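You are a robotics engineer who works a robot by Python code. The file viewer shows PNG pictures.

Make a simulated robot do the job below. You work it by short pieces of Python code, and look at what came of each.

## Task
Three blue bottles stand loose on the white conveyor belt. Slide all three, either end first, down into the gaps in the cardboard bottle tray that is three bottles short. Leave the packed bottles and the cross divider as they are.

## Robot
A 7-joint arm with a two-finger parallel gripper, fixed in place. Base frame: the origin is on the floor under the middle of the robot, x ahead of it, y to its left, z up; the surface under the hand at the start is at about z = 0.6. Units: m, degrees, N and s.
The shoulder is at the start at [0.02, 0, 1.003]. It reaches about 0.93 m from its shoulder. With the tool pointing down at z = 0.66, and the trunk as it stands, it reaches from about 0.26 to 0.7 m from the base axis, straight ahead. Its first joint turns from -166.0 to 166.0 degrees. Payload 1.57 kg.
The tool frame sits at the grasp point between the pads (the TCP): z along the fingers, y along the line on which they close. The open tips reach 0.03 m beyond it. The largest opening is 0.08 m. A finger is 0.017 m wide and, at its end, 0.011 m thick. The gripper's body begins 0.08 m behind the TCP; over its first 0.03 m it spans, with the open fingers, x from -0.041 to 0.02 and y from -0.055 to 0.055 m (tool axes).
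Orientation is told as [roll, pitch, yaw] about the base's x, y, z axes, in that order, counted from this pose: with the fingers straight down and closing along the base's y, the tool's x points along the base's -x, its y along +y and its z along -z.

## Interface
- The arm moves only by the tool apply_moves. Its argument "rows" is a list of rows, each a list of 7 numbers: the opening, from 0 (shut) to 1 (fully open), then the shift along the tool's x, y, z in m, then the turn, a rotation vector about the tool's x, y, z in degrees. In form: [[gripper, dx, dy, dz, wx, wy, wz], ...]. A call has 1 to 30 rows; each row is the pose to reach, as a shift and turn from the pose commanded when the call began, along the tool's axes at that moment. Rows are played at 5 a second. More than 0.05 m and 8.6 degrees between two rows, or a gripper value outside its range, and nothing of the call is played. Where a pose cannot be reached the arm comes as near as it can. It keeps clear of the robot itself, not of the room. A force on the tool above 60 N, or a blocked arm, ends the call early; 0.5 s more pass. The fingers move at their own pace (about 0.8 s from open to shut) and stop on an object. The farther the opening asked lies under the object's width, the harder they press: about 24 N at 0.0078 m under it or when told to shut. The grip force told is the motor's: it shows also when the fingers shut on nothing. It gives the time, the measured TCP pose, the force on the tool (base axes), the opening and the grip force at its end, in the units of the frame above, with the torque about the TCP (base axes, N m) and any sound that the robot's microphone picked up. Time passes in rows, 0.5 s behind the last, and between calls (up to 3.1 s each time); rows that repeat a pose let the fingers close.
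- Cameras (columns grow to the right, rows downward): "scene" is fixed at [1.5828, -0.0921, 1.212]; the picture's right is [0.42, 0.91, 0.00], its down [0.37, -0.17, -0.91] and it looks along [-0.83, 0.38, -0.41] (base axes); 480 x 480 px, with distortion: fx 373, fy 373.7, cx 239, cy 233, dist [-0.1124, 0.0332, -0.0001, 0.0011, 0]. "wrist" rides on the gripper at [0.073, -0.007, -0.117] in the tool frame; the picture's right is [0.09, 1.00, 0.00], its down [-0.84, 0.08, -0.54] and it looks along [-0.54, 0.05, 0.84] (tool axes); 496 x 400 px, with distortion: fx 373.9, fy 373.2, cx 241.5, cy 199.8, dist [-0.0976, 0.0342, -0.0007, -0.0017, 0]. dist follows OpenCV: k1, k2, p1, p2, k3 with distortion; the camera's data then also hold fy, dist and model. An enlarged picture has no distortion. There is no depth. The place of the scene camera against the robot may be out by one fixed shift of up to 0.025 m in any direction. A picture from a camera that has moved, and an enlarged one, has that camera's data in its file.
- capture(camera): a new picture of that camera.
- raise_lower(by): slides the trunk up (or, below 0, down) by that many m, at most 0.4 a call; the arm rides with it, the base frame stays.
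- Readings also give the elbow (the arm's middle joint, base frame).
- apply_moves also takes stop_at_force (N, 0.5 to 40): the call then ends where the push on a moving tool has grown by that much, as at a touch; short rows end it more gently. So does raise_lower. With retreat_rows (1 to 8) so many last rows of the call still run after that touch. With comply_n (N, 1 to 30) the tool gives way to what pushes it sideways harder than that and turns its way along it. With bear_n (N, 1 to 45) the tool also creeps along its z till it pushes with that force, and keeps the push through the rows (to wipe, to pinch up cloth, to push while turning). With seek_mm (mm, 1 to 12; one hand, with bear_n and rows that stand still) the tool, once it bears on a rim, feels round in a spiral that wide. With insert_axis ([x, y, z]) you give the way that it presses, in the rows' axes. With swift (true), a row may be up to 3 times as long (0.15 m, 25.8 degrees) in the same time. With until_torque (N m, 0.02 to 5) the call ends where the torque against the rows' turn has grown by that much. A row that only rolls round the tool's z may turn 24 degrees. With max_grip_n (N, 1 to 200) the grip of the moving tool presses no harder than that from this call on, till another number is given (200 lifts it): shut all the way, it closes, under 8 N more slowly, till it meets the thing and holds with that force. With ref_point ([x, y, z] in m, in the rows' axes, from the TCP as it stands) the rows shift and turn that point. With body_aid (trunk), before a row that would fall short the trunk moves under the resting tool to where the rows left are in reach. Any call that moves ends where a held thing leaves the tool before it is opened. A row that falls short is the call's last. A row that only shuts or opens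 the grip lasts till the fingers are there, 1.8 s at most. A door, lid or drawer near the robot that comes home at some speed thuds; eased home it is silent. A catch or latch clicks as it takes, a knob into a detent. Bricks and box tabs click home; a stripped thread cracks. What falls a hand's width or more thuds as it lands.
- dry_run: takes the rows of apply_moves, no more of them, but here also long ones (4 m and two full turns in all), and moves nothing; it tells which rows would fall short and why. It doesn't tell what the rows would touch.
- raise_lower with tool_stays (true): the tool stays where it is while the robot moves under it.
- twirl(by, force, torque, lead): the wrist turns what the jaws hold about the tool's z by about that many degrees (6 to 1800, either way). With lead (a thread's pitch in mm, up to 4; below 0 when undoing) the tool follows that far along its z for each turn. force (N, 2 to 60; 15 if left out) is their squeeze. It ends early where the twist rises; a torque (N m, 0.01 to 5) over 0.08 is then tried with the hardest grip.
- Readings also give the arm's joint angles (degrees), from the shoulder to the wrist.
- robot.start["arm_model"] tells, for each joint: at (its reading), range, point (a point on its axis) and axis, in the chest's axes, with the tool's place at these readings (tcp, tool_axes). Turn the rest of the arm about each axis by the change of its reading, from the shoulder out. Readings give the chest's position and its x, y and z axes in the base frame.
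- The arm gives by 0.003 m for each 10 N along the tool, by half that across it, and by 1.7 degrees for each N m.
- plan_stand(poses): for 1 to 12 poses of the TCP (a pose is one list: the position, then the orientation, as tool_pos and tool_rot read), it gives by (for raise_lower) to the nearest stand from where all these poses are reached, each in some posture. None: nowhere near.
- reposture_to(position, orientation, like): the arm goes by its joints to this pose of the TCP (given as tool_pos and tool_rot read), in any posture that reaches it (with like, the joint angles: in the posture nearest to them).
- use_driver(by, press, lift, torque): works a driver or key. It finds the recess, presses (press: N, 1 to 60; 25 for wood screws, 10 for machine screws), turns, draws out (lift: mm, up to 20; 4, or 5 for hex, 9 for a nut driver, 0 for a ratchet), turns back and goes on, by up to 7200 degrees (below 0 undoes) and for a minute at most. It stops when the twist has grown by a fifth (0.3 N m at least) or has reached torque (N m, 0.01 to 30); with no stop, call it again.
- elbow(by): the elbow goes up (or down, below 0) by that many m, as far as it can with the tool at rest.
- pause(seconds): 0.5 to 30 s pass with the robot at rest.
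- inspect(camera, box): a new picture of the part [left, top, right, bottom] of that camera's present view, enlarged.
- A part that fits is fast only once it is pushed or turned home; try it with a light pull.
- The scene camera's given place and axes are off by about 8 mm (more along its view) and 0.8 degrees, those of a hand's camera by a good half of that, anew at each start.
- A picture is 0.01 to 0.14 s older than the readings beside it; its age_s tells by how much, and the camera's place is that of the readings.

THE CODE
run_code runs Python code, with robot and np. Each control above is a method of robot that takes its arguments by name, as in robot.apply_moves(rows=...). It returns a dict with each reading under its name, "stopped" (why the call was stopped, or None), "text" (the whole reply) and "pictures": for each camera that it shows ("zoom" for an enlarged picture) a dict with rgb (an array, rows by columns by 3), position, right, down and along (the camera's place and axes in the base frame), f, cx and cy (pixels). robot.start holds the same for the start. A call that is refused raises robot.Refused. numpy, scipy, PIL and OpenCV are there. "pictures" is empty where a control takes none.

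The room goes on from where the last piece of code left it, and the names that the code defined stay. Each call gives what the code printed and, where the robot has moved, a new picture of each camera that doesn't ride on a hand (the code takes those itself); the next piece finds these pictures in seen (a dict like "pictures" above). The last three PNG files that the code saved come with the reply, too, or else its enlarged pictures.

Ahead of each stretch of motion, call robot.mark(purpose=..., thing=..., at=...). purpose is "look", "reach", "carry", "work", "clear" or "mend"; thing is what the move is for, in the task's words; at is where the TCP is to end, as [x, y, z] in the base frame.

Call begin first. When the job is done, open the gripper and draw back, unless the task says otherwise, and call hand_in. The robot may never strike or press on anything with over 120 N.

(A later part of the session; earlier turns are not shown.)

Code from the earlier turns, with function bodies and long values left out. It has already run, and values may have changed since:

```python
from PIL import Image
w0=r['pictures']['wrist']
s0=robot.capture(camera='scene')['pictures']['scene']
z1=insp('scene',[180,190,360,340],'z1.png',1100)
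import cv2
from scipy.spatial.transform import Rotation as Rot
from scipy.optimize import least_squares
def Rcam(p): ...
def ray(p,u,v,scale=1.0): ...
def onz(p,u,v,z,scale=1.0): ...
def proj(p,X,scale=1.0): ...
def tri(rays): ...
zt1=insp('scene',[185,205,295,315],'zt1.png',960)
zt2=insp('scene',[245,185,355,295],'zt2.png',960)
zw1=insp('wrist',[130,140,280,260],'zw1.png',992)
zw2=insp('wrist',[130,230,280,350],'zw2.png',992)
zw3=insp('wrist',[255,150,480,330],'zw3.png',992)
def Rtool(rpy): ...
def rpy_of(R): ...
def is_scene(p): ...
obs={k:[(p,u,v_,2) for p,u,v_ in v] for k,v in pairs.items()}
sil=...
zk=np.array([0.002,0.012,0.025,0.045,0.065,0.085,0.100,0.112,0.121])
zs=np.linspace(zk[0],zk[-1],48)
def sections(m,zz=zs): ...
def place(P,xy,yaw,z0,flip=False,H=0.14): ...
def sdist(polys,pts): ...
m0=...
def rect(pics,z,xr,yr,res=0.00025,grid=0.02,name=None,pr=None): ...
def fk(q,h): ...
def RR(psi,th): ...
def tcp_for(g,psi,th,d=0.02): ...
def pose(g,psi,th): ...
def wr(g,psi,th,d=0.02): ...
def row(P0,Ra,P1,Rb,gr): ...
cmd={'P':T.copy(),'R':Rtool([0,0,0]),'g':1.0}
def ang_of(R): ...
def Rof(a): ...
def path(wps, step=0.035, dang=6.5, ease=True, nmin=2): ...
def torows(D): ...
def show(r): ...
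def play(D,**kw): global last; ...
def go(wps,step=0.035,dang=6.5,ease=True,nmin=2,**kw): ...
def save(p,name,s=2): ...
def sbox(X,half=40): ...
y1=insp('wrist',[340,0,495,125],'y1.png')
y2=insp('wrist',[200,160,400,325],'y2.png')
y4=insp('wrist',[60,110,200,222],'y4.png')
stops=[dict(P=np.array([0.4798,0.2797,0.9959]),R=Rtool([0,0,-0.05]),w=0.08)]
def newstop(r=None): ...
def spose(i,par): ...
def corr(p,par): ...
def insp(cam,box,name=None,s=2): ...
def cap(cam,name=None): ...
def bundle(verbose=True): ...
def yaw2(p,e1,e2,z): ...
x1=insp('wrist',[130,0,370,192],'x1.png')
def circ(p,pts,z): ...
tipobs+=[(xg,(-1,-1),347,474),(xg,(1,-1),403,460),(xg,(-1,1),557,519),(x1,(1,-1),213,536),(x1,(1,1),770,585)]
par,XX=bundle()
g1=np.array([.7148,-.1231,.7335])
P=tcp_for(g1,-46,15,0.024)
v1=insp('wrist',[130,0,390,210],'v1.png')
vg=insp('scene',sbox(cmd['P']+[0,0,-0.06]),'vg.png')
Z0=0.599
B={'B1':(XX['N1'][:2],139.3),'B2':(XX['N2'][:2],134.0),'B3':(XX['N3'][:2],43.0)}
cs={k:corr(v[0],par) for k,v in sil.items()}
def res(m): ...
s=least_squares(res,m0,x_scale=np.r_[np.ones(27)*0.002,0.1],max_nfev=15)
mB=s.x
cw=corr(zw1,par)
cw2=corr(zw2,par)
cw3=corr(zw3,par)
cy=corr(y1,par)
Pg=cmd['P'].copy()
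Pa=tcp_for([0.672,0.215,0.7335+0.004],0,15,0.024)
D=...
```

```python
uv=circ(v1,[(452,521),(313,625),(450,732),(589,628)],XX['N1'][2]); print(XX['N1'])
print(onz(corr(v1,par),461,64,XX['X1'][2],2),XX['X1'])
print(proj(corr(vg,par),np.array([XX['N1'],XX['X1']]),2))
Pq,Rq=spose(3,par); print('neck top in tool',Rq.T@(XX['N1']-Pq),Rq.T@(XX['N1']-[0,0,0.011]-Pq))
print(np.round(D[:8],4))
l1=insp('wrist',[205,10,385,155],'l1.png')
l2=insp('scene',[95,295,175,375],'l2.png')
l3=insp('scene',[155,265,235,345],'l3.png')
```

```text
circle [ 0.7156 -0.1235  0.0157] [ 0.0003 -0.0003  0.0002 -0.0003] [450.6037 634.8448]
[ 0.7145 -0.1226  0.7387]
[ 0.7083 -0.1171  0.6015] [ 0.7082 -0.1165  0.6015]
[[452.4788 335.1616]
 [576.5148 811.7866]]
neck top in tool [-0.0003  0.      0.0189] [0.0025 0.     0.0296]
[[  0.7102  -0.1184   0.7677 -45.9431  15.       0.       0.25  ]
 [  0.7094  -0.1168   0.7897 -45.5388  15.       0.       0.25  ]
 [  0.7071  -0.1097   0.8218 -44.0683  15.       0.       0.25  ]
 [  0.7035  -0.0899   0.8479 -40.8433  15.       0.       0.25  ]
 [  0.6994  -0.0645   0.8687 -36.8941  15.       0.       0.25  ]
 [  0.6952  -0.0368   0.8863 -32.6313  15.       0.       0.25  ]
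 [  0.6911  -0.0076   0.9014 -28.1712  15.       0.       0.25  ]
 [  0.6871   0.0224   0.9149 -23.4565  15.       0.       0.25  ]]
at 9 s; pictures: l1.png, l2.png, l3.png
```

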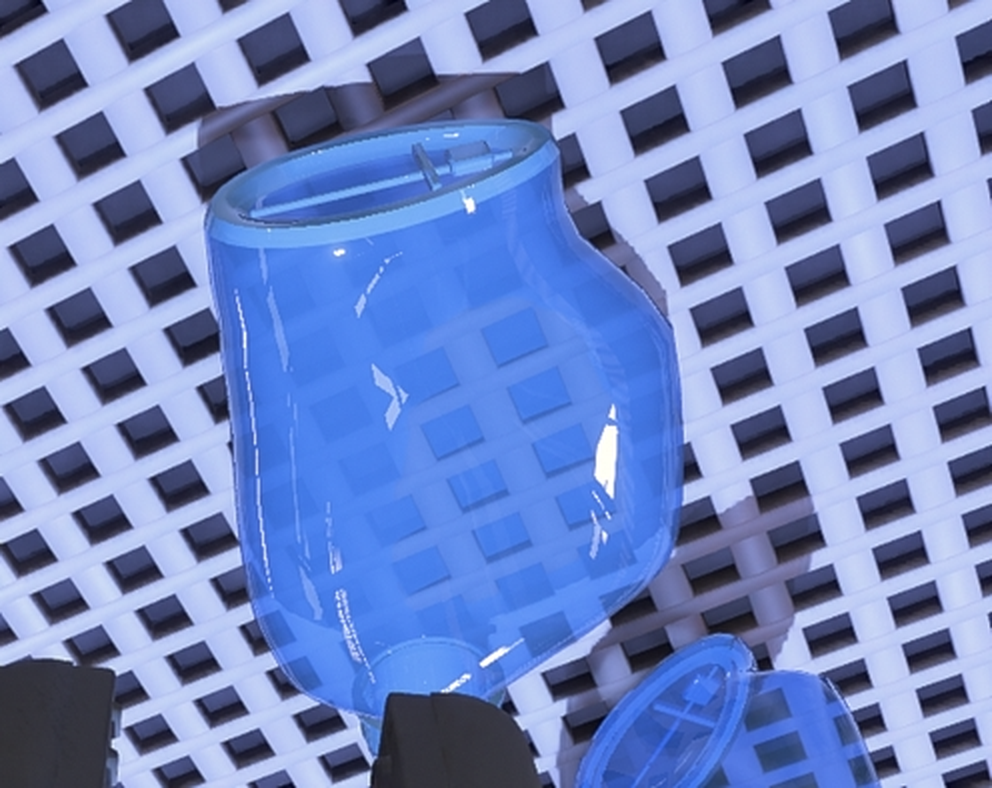

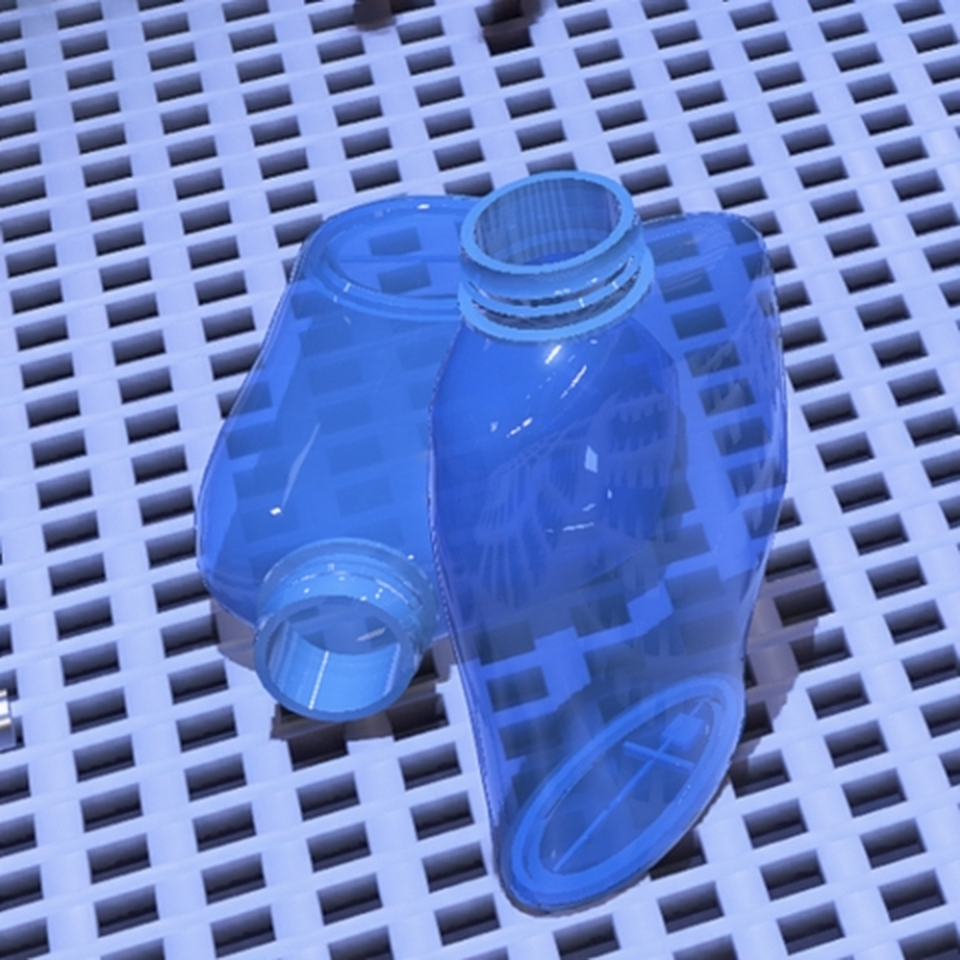

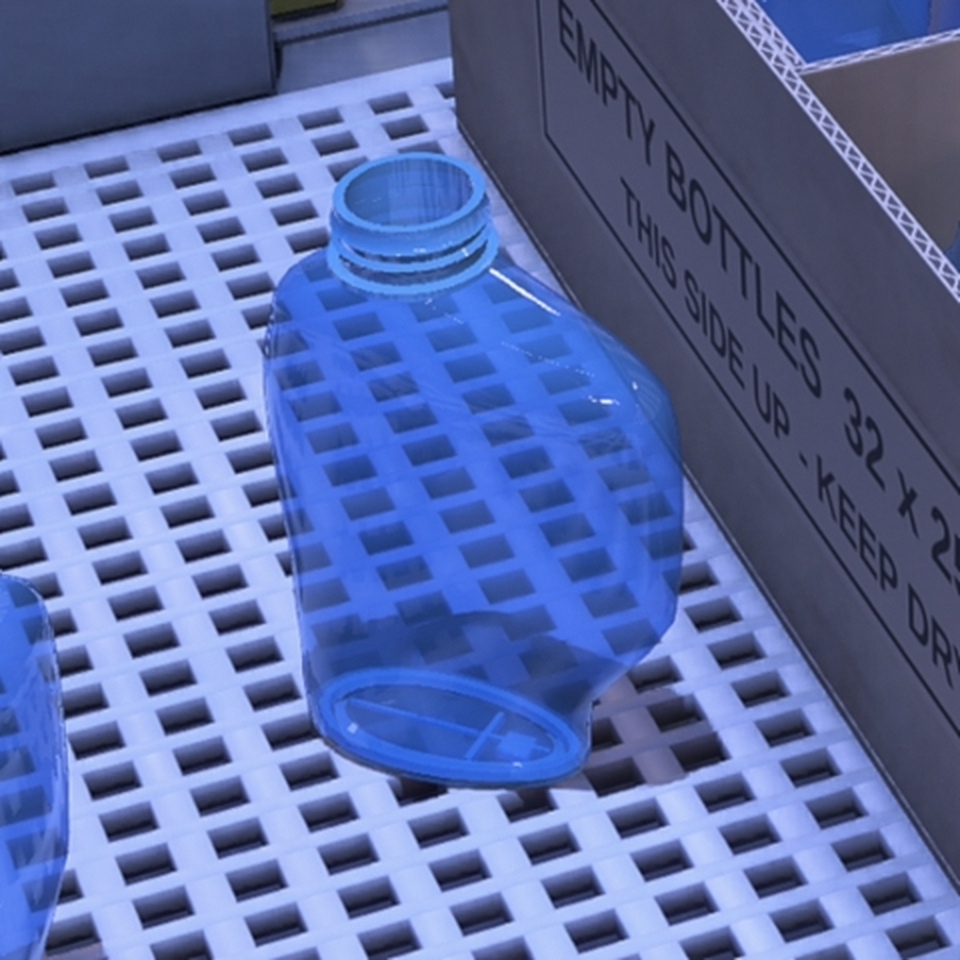

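```python
cl1=corr(l1,par); cl2=corr(l2,par)
print('mouth',onz(cl2,336,657,0.617,2),'base',onz(cl1,383,172,0.616,2),'neckroot',onz(cl1,420,685,0.617,2))
LP=[(207,215),(209,260),(217,330),(230,430),(238,520),(246,595),(262,648),(290,687),(330,710),(520,684),(570,652),(620,615),(660,578),(677,540),(683,460),(680,380),(672,320),(652,290),(615,262),(585,237),(568,205),(558,155),(540,124),(480,119),(400,127),(320,146),(250,173)]
LS=[(330,212),(306,245),(285,300),(255,365),(225,430),(203,490),(196,535),(203,580),(228,612),(400,197),(450,196),(678,390),(680,460),(668,350)]
zk=np.array([0.002,0.012,0.020,0.030,0.040,0.052,0.07,0.09,0.100,0.110,0.121]); nk=len(zk)
zko=np.array([0.002,0.012,0.025,0.045,0.065,0.085,0.100,0.112,0.121])
m1=np.r_[np.interp(zk,zko,mB[:9]),np.interp(zk,zko,mB[9:18]),np.interp(zk,zko,mB[18:27]),2.0]
def lieR(az,pitch=0,roll=0):
    Rb=np.array([[0,1,0],[0,0,1],[1,0,0]],float).T
    return Rot.from_euler('xyz',[roll,pitch,az],degrees=True).as_matrix()@Rb
def res(x):
    m=x[:-4]; S=sections(m); r=[]
    for k,(p,pts) in sil.items():
        uv=proj(cs[k],place(S,*B[k],Z0).reshape(-1,3),2).reshape(len(zs),-1,2)
        r+=list(sdist(uv,np.array(pts,float))/2.5)
    W=S.reshape(-1,3)@lieR(x[-2]*100,0,x[-1]*100).T+[x[-4],x[-3],0.617]
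    r+=list(sdist(proj(cl1,W,2).reshape(len(zs),-1,2),np.array(LP,float))/1.5)
    r+=list(sdist(proj(cl2,W,2).reshape(len(zs),-1,2),np.array(LS,float))/4)
    r+=list((m[:-1]-m1[:-1])/0.008)+[(m[-1]-2.0)/0.3]+list(np.diff(m[2*nk:3*nk-1],2)/0.0005)
    return np.array(r)
s=least_squares(res,np.r_[m1,0.755,-0.04,-0.3,0],x_scale=np.r_[np.ones(3*nk)*0.002,0.1,.002,.002,.02,.02],max_nfev=15); mB=s.x[:-4]; lie=s.x[-4:]*[1,1,100,100]
print(s.cost,lie);print(zk);print(mB[:3*nk].reshape(3,-1),mB[-1])
```

```text
mouth [ 0.8872 -0.0874  0.617 ] base [ 0.7626 -0.0422  0.616 ] neckroot [ 0.8764 -0.082   0.617 ]
69.91647247589066 [  0.7604  -0.0408 -18.7414 -10.9704]
[0.002 0.012 0.02  0.03  0.04  0.052 0.07  0.09  0.1   0.11  0.121]
[[0.0347 0.0356 0.0353 0.0367 0.0366 0.0372 0.0385 0.039  0.0377 0.0348
  0.0237]
 [0.0326 0.034  0.0363 0.0444 0.0538 0.0577 0.0588 0.0599 0.0581 0.0457
  0.0214]
 [0.0172 0.0169 0.0169 0.017  0.0172 0.0176 0.0178 0.0181 0.0183 0.0182
  0.0165]] 2.037969126767709
at 9 s; pictures: none, as the robot has not moved
```

```python
def tcp_corner(N,psi,th,fwd,depth):
    c=np.array(N)+np.array([np.cos(np.radians(psi))*fwd,np.sin(np.radians(psi))*fwd,-depth])
    return c-RR(psi,th)@np.array([0.0085,0,0.03])
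P3=tcp_corner(XX['N3'],36,46,0.002,0.019)
robot.mark(purpose='reach',thing='loose blue bottle beside the tray',at=list(map(float,P3)))
D=path([([0.73,0.0,0.86],5,32,0.7),(P3-RR(36,46)[:,2]*0.055,36,46,0.7)],dang=7)
print(robot.dry_run(rows=torows(np.vstack([D,np.r_[P3,36,46,0,0.7]])))['text'],len(D))
r=play(D); newstop()
w4=cap('wrist','w4.png')
a1=insp('wrist',[130,0,370,192],'a1.png')
ag=insp('scene',sbox(cmd['P']+[-0.03,-0.02,0.02],60),'ag.png')
```

```text
every row is in reach 13
{'t': 12.4, 'stopped': None, 'tool_pos': [0.8043, 0.0666, 0.7871], 'tool_rot': [-0.2, -46.0, 36.3], 'force': [-0.1, -0.4, -0.2], 'torque': [0.0, 0.0, -0.02], 'width': 0.0543, 'grasp_force': 0.0, 'joint angles': [18.2, 74.7, 38.3, 53.2, -3.7, 24.0, -50.5], 'elbow': [0.3595, -0.0917, 1.073], 'chest position': [0.0001, -0.0001, 1.0025]} []
cmd [0.8042 0.0663 0.785 ] [ -0. -46.  36.]
at 12 s; pictures: scene, w4.png, a1.png, ag.png
```

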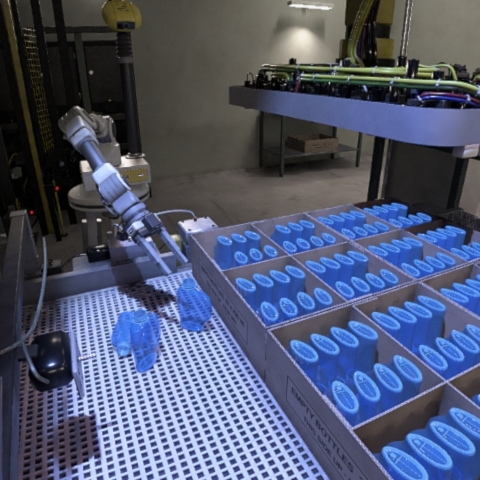

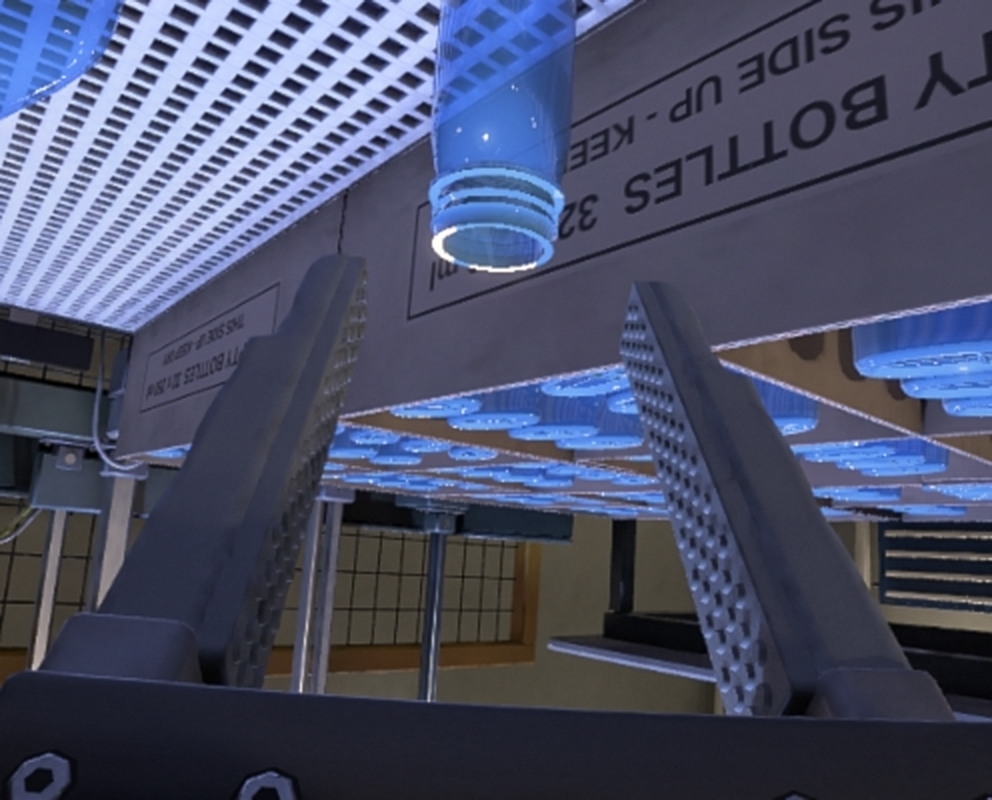

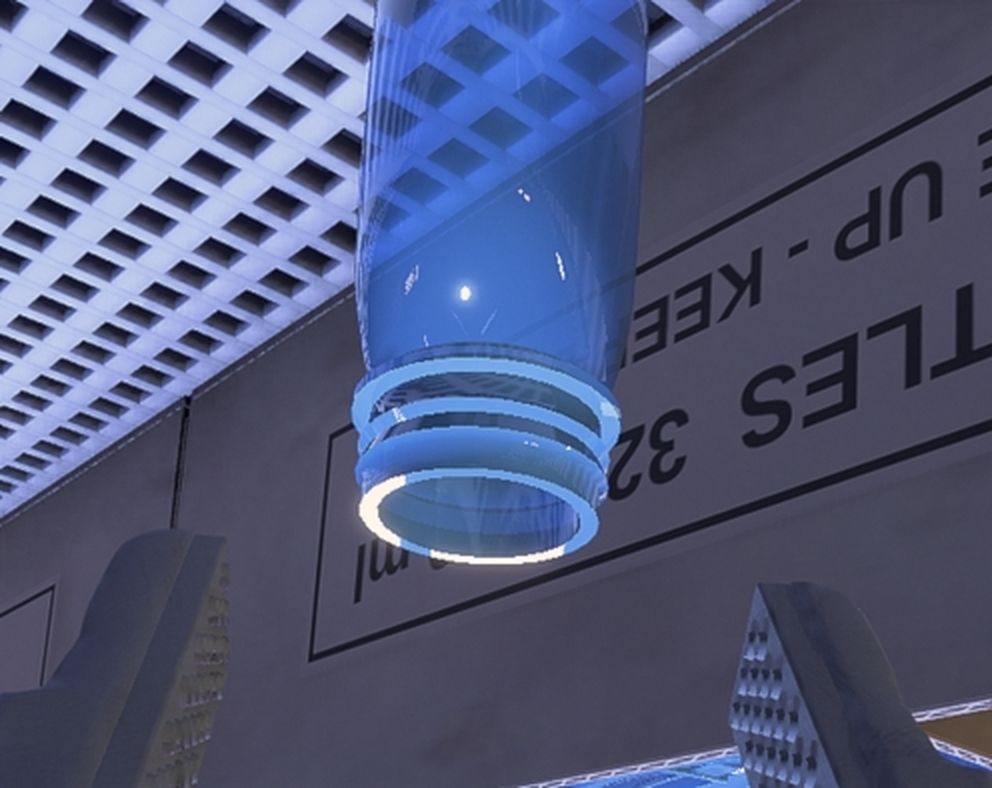

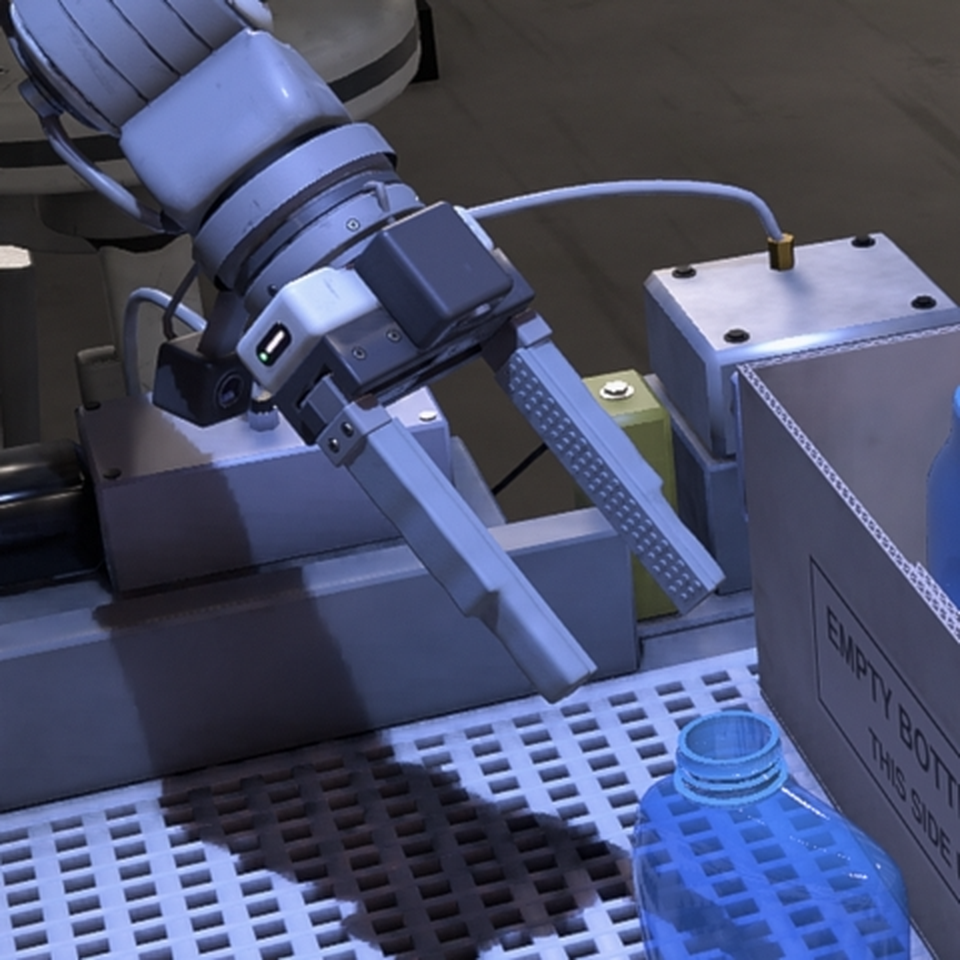

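```python
uv=circ(a1,[(479,468),(360,510),(480,564),(599,521)],XX['N3'][2])
obs['N3'].append((a1,479.5,518.5,2))
tipobs+=[(ag,(-1,-1),597,668),(ag,(-1,1),714,593),(ag,(1,1),682,615),(a1,(1,-1),227,537),(a1,(1,1),758,583)]
stops[-1]['P']=np.array(last['tool_pos']); stops[-1]['R']=Rtool(last['tool_rot'])
par,XX=bundle()
```

```text
circle [0.8487 0.0986 0.0161] [ 0.0001 -0.0001  0.0001 -0.0001] [479.2985 519.8518]
cost 16.588080740262733 90 max 2.1136189537857852 
par [ 0.0296 -0.0138  0.0082  0.0036  0.0092 -0.0042 -0.0039 -0.0018  0.0015
  0.0009  0.0037 -0.001   0.0009 -0.0006] 
sd [0.0019 0.0022 0.0028 0.0023 0.0022 0.0016 0.0004 0.0004 0.0009 0.0022
 0.002  0.002  0.0002 0.0008] 
 [[ 0.0001 -0.      0.     -0.0003 -0.0006 -0.0002]
 [-0.0003 -0.0003  0.     -0.0002  0.001  -0.0005]
 [ 0.      0.0003  0.0004  0.0003 -0.0007  0.0005]
 [-0.     -0.     -0.      0.      0.     -0.    ]
 [ 0.     -0.     -0.     -0.      0.     -0.    ]
 [ 0.0001 -0.     -0.0005 -0.0004  0.0001 -0.0003]]
P1 [0.8472 0.1862 0.7482] [0.0011 0.0009 0.001 ]
P2 [0.778  0.1861 0.748 ] [0.001  0.0008 0.001 ]
P3 [0.8467 0.3861 0.7483] [0.0011 0.0011 0.001 ]
P4 [0.604  0.3856 0.7481] [0.0009 0.0008 0.001 ]
a1 [0.6622 0.2623 0.7425] [0.0006 0.0006 0.001 ]
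a2 [0.6643 0.3077 0.7424] [0.0009 0.0008 0.001 ]
a3 [0.6648 0.3534 0.7425] [0.0009 0.0008 0.001 ]
b1 [0.7828 0.2653 0.7423] [0.0008 0.0007 0.001 ]
b2 [0.7826 0.311  0.7424] [0.001  0.0009 0.001 ]
b3 [0.7827 0.357  0.7424] [0.001  0.0009 0.001 ]
s1 [0.4943 0.2071 0.7167] [0.0008 0.0007 0.0013]
s2 [0.4953 0.2931 0.7168] [0.0008 0.0008 0.0013]
Q0 [0.5973 0.1791 0.6009] [0.0009 0.0008 0.0014]
C0 [0.5978 0.1805 0.7496] [0.0006 0.0006 0.0011]
T0 [0.6811 0.1785 0.6432] [0.0008 0.0007 0.0012]
N3 [0.8472 0.0976 0.7399] [0.0007 0.0006 0.0008]
N2 [ 0.9312 -0.0382  0.7399] [0.001  0.0007 0.0009]
X3 [0.8533 0.1039 0.6027] [0.001  0.0007 0.0012]
X2 [ 0.9249 -0.0313  0.6026] [0.001  0.0007 0.0011]
X1 [ 0.7082 -0.1162  0.6025] [0.0007 0.0006 0.0012]
T1 [0.681  0.1782 0.7058] [0.0007 0.0006 0.0011]
N1 [ 0.7143 -0.1222  0.7396] [0.0006 0.0006 0.0009]
at 12 s; pictures: none, as the robot has not moved
```

```python
cmd['P']=cmd['P']+[0.0001,0.0002,0.0013]
P3=tcp_corner(XX['N3'],36,46,0.003,0.0195)
robot.mark(purpose='reach',thing='loose blue bottle beside the tray',at=list(map(float,P3)))
D=path([(P3,36,46,0.6)],step=0.02)
D=np.vstack([D,np.r_[D[-1][:6],0.0]])
r=play(D,max_grip_n=200); newstop()
b1_=insp('wrist',[160,60,340,205],'b1.png')
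bg=insp('scene',[155,262,235,342],'bg.png')
```

```text
{'t': 14.4, 'stopped': None, 'tool_pos': [0.8371, 0.0906, 0.7483], 'tool_rot': [0.1, -45.8, 36.1], 'force': [-0.3, -0.1, 0.3], 'torque': [-0.01, 0.01, -0.02], 'width': 0.0294, 'grasp_force': 23.7, 'joint angles': [9.5, 86.6, 37.8, 30.3, -4.0, 32.4, -51.3], 'elbow': [0.3783, -0.0408, 0.9995], 'chest position': [0.0002, -0.0001, 1.0025]} []
cmd [0.837  0.0901 0.7473] [ -0. -46.  36.]
at 14 s; pictures: scene, b1.png, bg.png
```

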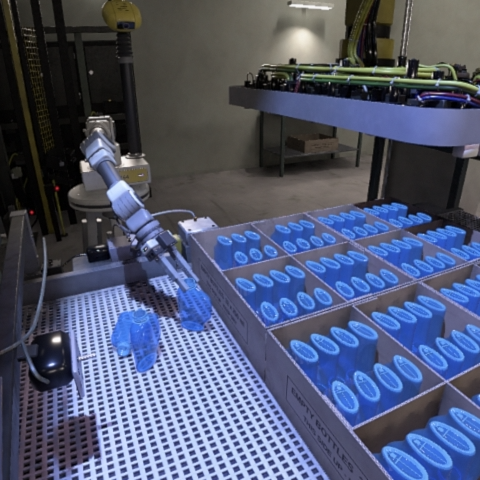

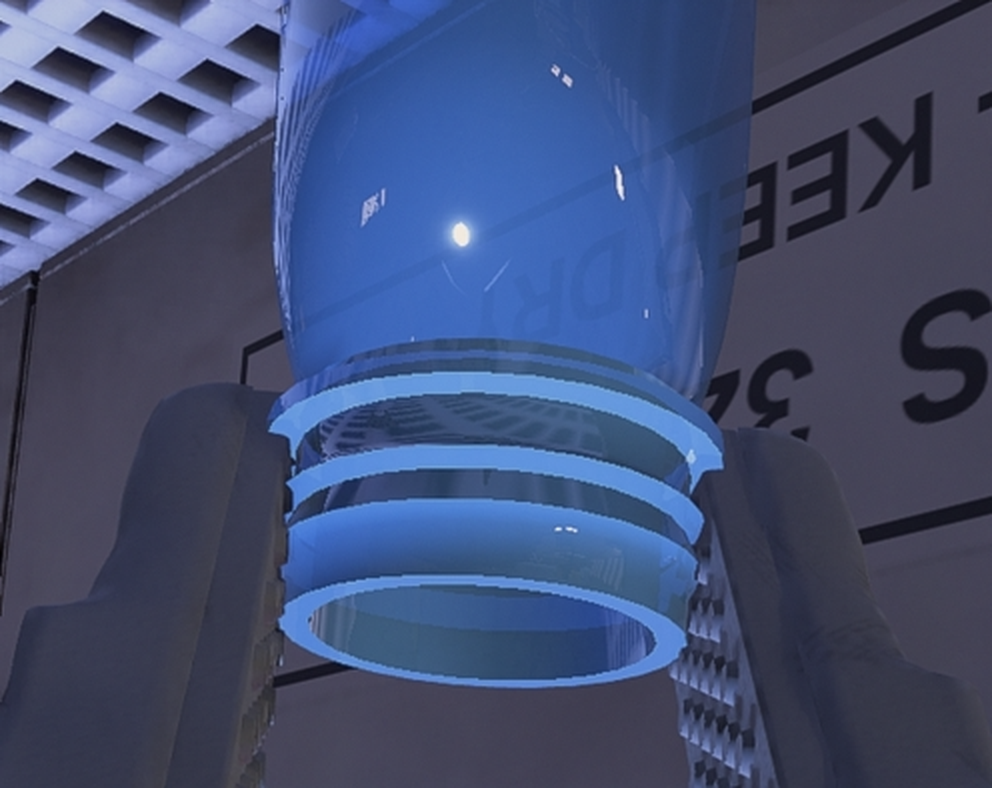

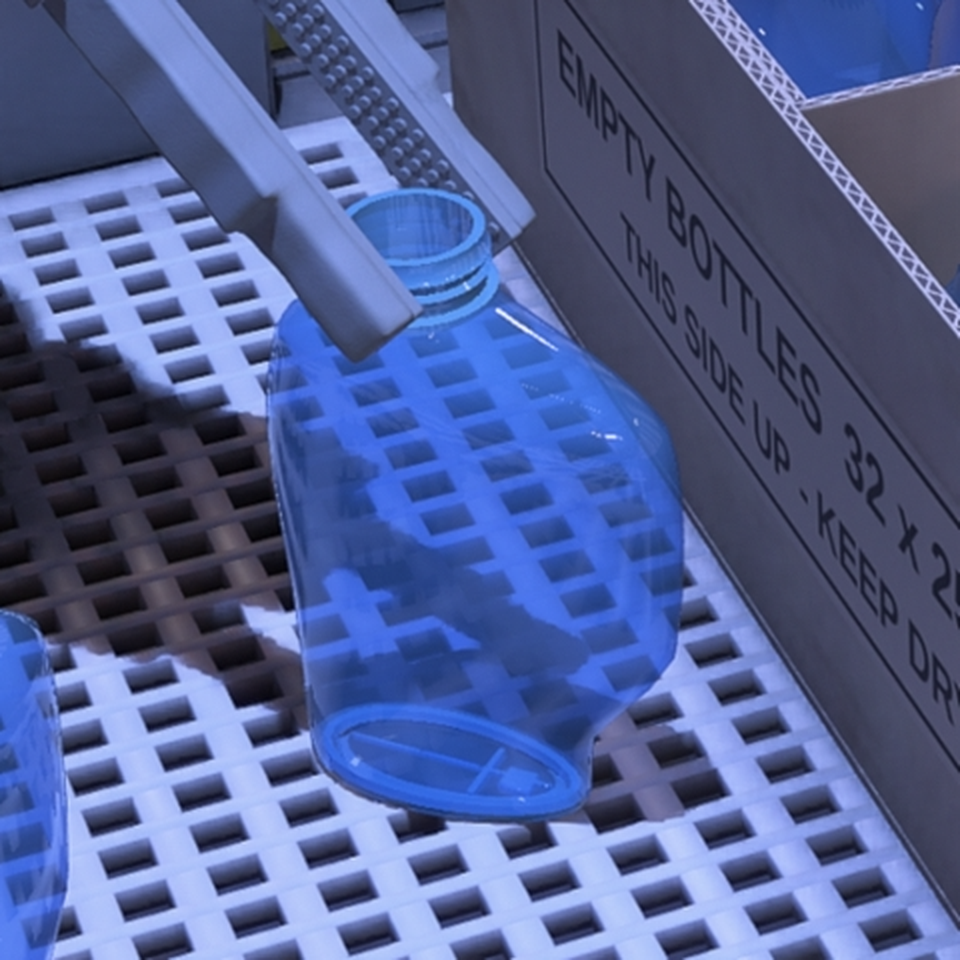

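```python
Pb=tcp_corner([0.773,0.2165,0.7399+0.0035],-8,46,0.003,0.0195)
robot.mark(purpose='carry',thing='blue bottle to the far gap by the tray wall',at=list(map(float,Pb)))
r=go([(P3+[-0.002,0,0.01],36,46,0.0)],ease=False,nmin=2); newstop()
b2_=insp('wrist',[160,60,340,205],'b2.png')
bg2=insp('scene',[155,262,235,342],'bg2.png')
```

```text
{'t': 15.3, 'stopped': None, 'tool_pos': [0.8354, 0.0896, 0.7566], 'tool_rot': [0.1, -45.8, 36.1], 'force': [-0.5, 0.2, -0.1], 'torque': [0.04, -0.01, -0.02], 'width': 0.0294, 'grasp_force': 23.8, 'joint angles': [10.2, 84.8, 37.5, 32.9, -4.0, 31.7, -50.6], 'elbow': [0.3769, -0.0433, 1.0082], 'chest position': [0.0002, -0.0001, 1.0025]} []
cmd [0.835  0.0901 0.7573] [ -0. -46.  36.]
at 15 s; pictures: scene, b2.png, bg2.png
```

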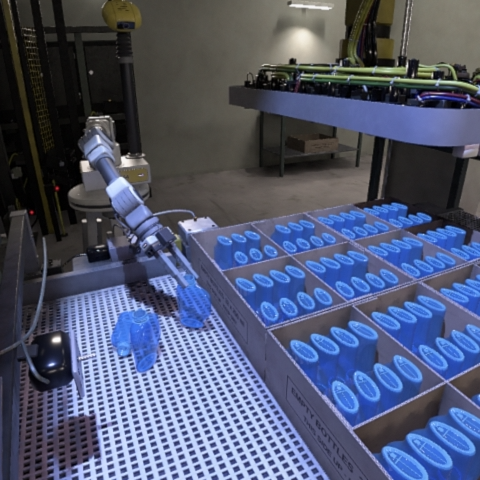

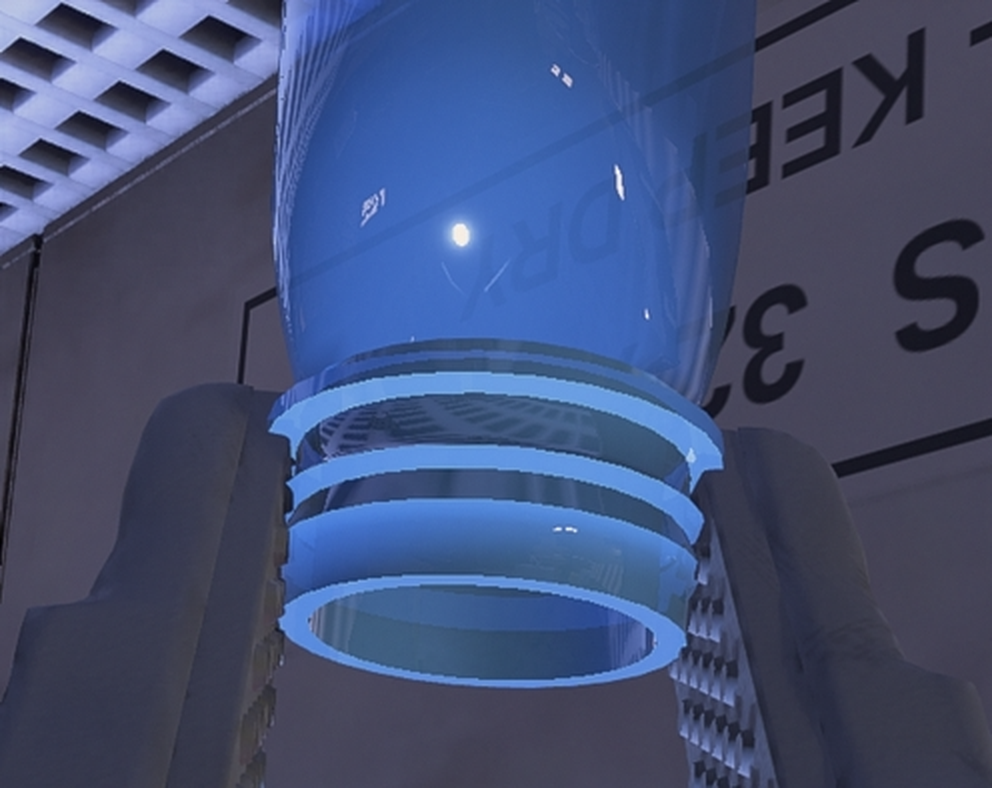

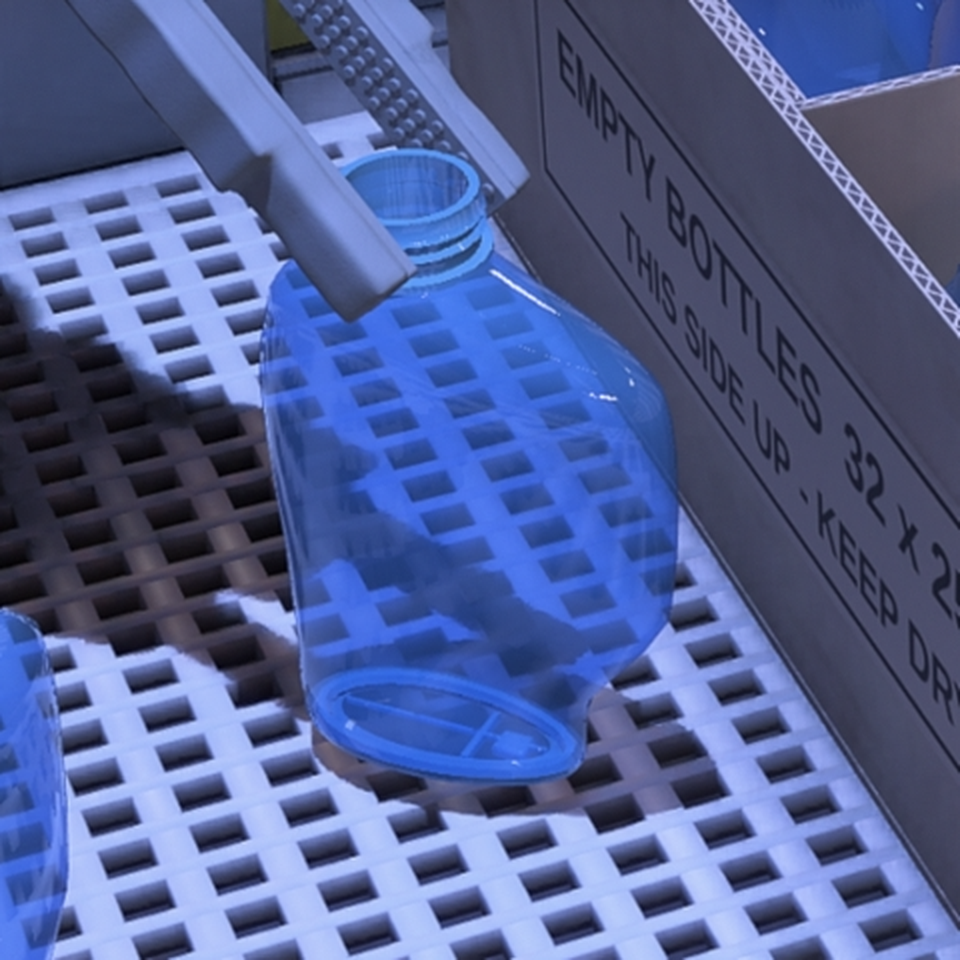

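```python
Pc=tcp_corner([0.655,0.4187,0.7399+0.0035],-2,46,0.003,0.0195)
robot.mark(purpose='carry',thing='blue bottle to the single gap beyond the divider',at=list(map(float,Pc)))
D=path([([0.815,0.092,0.83],33,46,0.0),([0.775,0.125,0.918],24,46,0.0),([0.705,0.27,0.93],10,46,0.0),([Pc[0],Pc[1],0.914],-2,46,0.0)],step=0.026)
print(robot.dry_run(rows=torows(np.vstack([D,np.r_[Pc,-2,46,0,0]])))['text'],len(D))
# check swept clearance
Nt=RR(36,46).T@(XX['N3']-P3); Sb=place(sections(mB),XX['N3'][:2],42.5,0.6).reshape(-1,3); St=(Sb-P3)@RR(36,46)
for d in D:
    W=St@Rof(d[3:6]).T+d[:3]; lo=W[W[:,2]<0.76]
    print(np.round(W[:,2].min(),3),np.round(lo[:,1].max(),3) if len(lo) else None,end='; ')
r=play(D); newstop()
b3_=insp('wrist',[160,60,340,205],'b3.png')
cg=insp('scene',sbox([0.66,0.42,0.81],42),'cg.png')
```

```text
every row is in reach 22
0.62 0.141; 0.637 0.14; 0.661 0.14; 0.685 0.14; 0.709 0.14; 0.732 0.137; 0.754 0.139; 0.771 None; 0.777 None; 0.779 None; 0.782 None; 0.783 None; 0.784 None; 0.785 None; 0.785 None; 0.784 None; 0.782 None; 0.78 None; 0.777 None; 0.773 None; 0.77 None; 0.769 None; {'t': 20.1, 'stopped': None, 'tool_pos': [0.6423, 0.4186, 0.9132], 'tool_rot': [0.2, -46.2, -2.0], 'force': [0.2, -0.4, -1.0], 'torque': [0.03, 0.0, -0.01], 'width': 0.0293, 'grasp_force': 23.9, 'joint angles': [-64.1, 60.1, -44.5, 64.5, 6.1, 30.8, 47.2], 'elbow': [0.1825, 0.2826, 1.1602], 'chest position': [0.0002, -0.0001, 1.0025]} []
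cmd [0.6423 0.4191 0.914 ] [ -0. -46.  -2.]
at 20 s; pictures: scene, b3.png, cg.png
```

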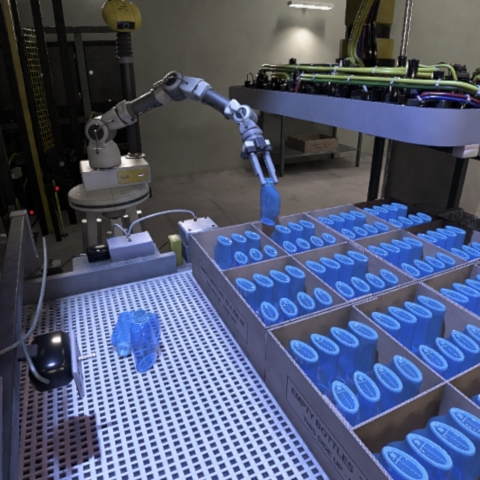

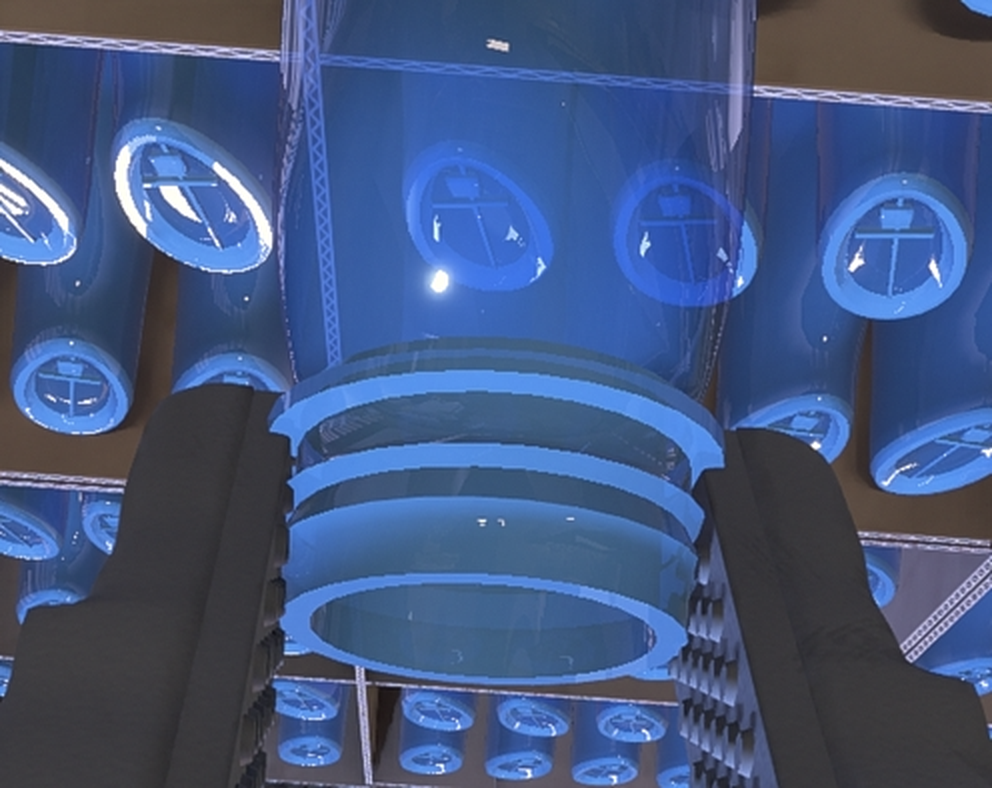

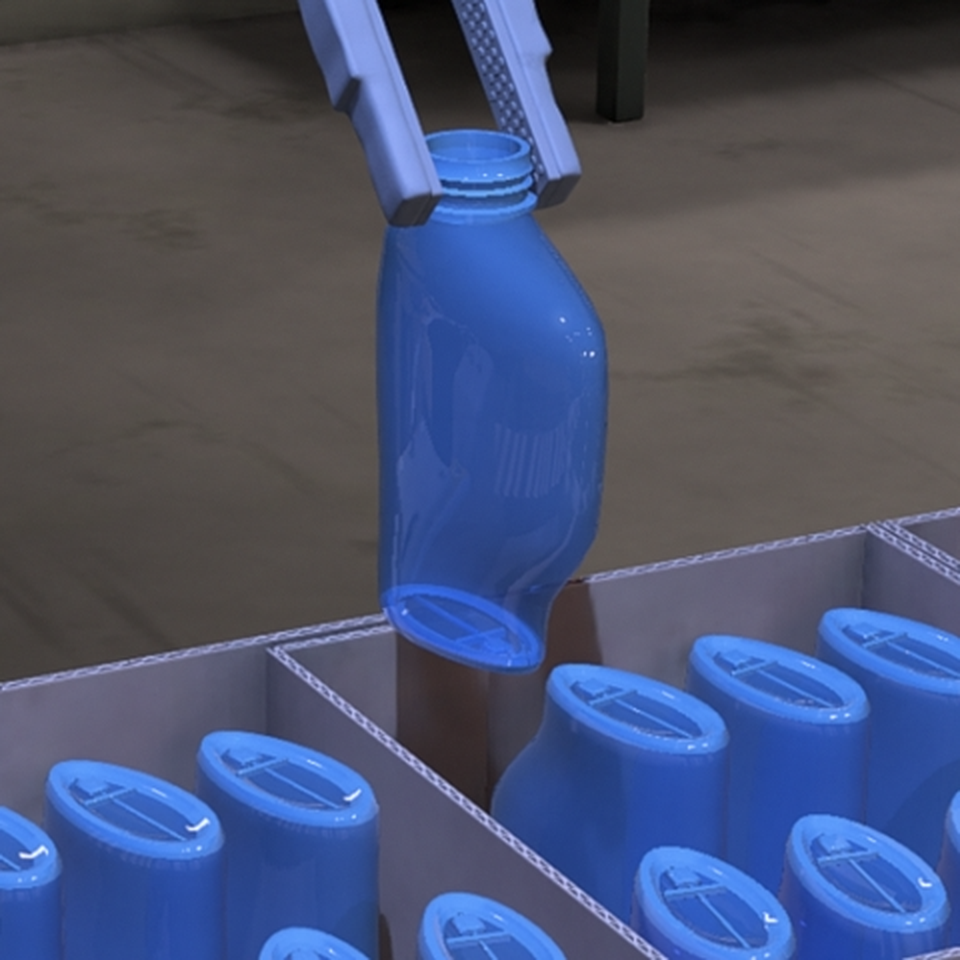

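```python
obs['P3'].append((b3_,312,59,2)); obs['P4'].append((cg,273,650,2))
tipobs+=[(cg,(-1,-1),442,194),(cg,(-1,1),548,179)]
par,XX=bundle(False); print(par[:14],par[-6:],{k:XX[k] for k in('P3','P4','N2','N3')})
Pq,Rq=spose(len(stops)-1,par); print(Pq,rpy_of(Rq))
def overlay(p,Ws,name,step=4):
    im=cv2.resize(p['rgb'],None,fx=2,fy=2,interpolation=cv2.INTER_CUBIC); c=corr(p,par)
    for W in Ws:
        uv=proj(c,W.reshape(-1,3),2).reshape(len(zs),-1,2)
        m=np.zeros(im.shape[:2],np.uint8)
        for q0,q1 in zip(uv,uv[1:]): cv2.fillConvexPoly(m,cv2.convexHull(np.vstack([q0,q1]).round().astype(np.int32)),1)
        cv2.drawContours(im,cv2.findContours(m,0,1)[0],-1,(255,255,0),1)
        cv2.polylines(im,[uv[0].round().astype(np.int32)],True,(255,0,0),1)
    Image.fromarray(im).save(name)
overlay(cg,[St@Rq.T+Pq,place(sections(mB),(0.673,0.4655),188,0.6035,True,0.1399),place(sections(mB),(0.6735,0.3555),192,0.6035,True,0.1399)],'ov.png')
overlay(b3_,[St@Rq.T+Pq],'ov2.png')
w5=cap('wrist','w5.png')
```

```text
[ 0.0296 -0.0145  0.0083  0.0036  0.0086 -0.0046 -0.0039 -0.0019  0.0015
  0.0014  0.0037 -0.0018  0.0009 -0.0008] [-0.0001 -0.0001  0.      0.0006 -0.0002  0.0008] {'P3': array([0.8471, 0.3857, 0.7485]), 'P4': array([0.6042, 0.3855, 0.7483]), 'N2': array([ 0.9313, -0.0384,  0.74  ]), 'N3': array([0.8473, 0.0975, 0.74  ])}
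[0.6422 0.4187 0.9135] [  0.1873 -46.1441  -1.9955]
at 20 s; pictures: ov.png, ov2.png, w5.png
```

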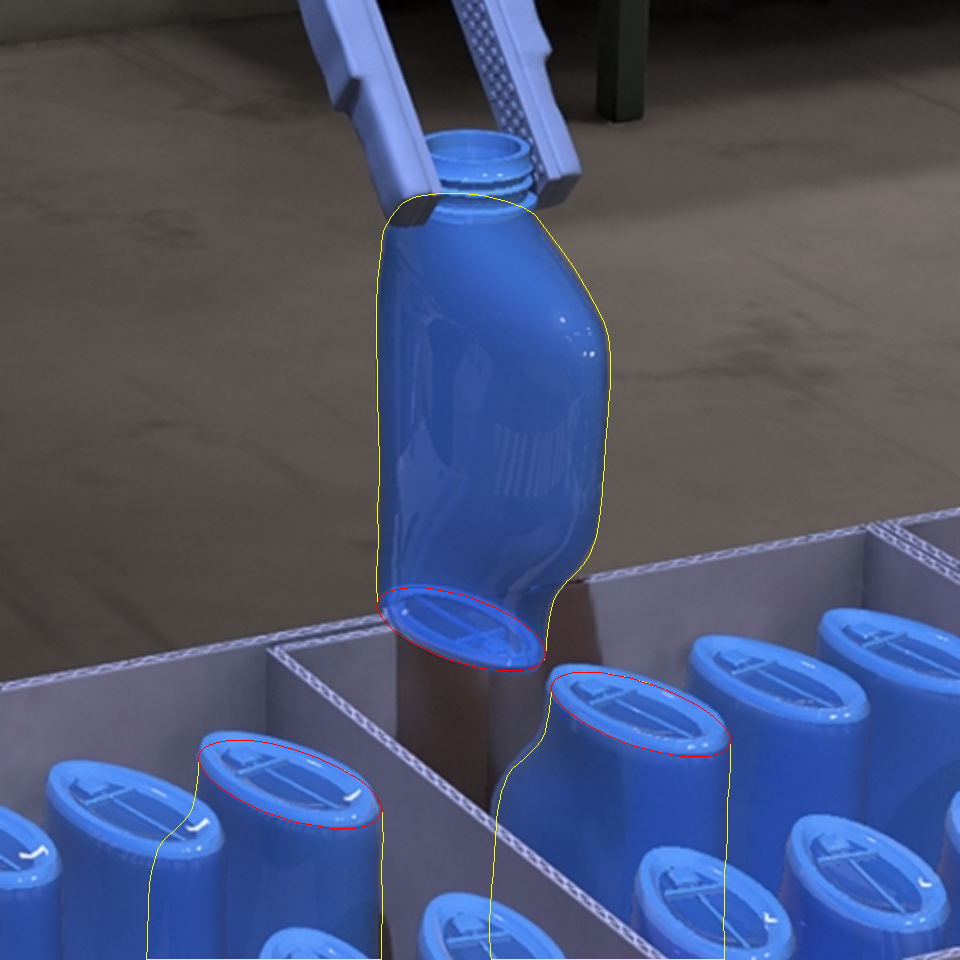

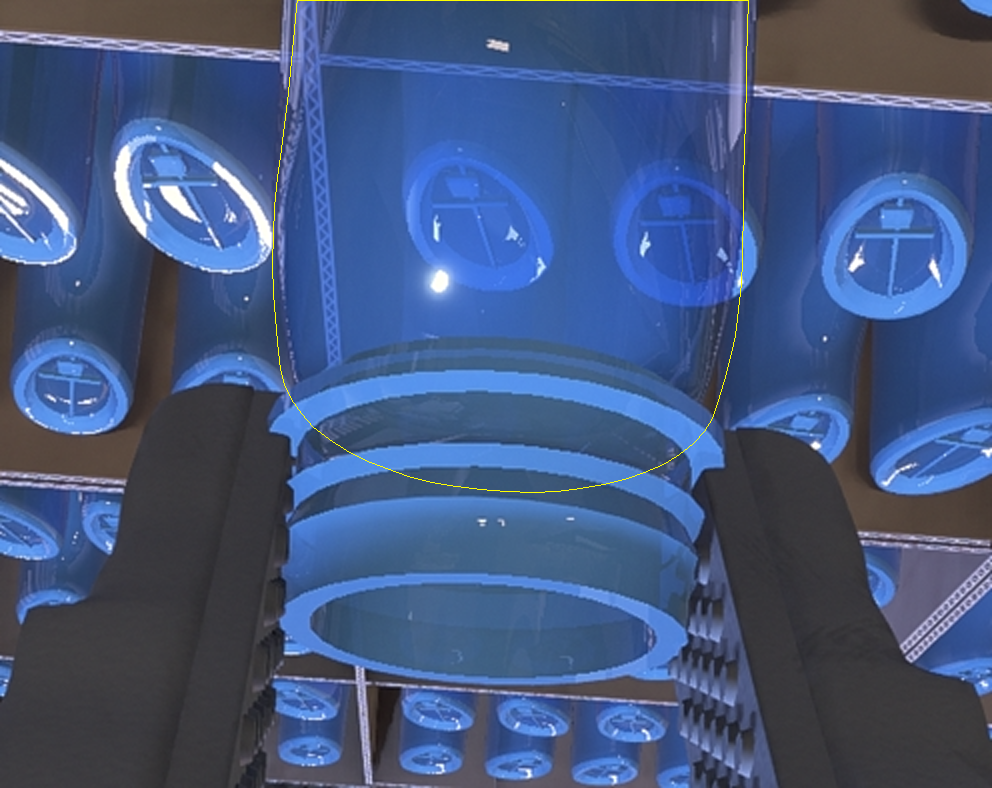

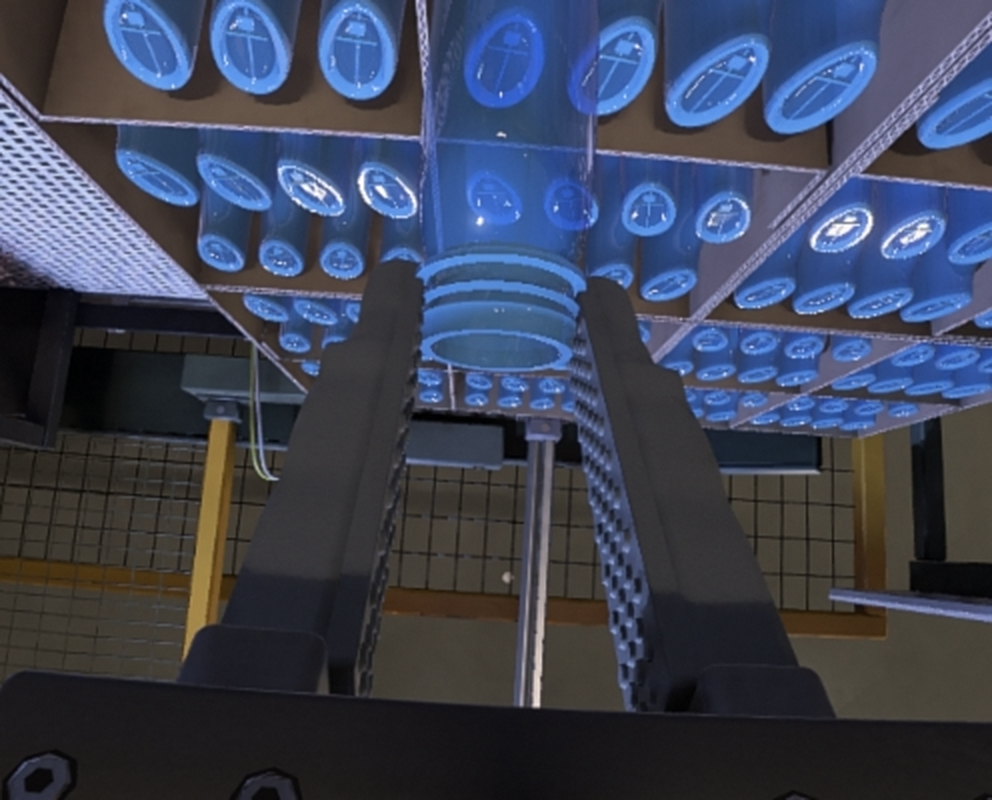

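```python
r=go([(Pc+[0,0,0.031],-2,46,0.0)],step=0.018); newstop()
d1=insp('wrist',[130,50,370,242],'d1.png')
dg=insp('scene',sbox([0.66,0.42,0.76],40),'dg.png')
```

```text
{'t': 22.5, 'stopped': None, 'tool_pos': [0.6415, 0.4197, 0.7815], 'tool_rot': [0.2, -46.1, -1.9], 'force': [1.3, 0.4, -0.3], 'torque': [-0.01, 0.0, -0.02], 'width': 0.0293, 'grasp_force': 23.9, 'joint angles': [-64.0, 72.9, -44.1, 64.6, 8.0, 21.0, 53.8], 'elbow': [0.1958, 0.3063, 1.0851], 'chest position': [0.0002, -0.0001, 1.0025]} []
cmd [0.6423 0.4191 0.7819] [  0. -46.  -2.]
at 23 s; pictures: scene, d1.png, dg.png
```

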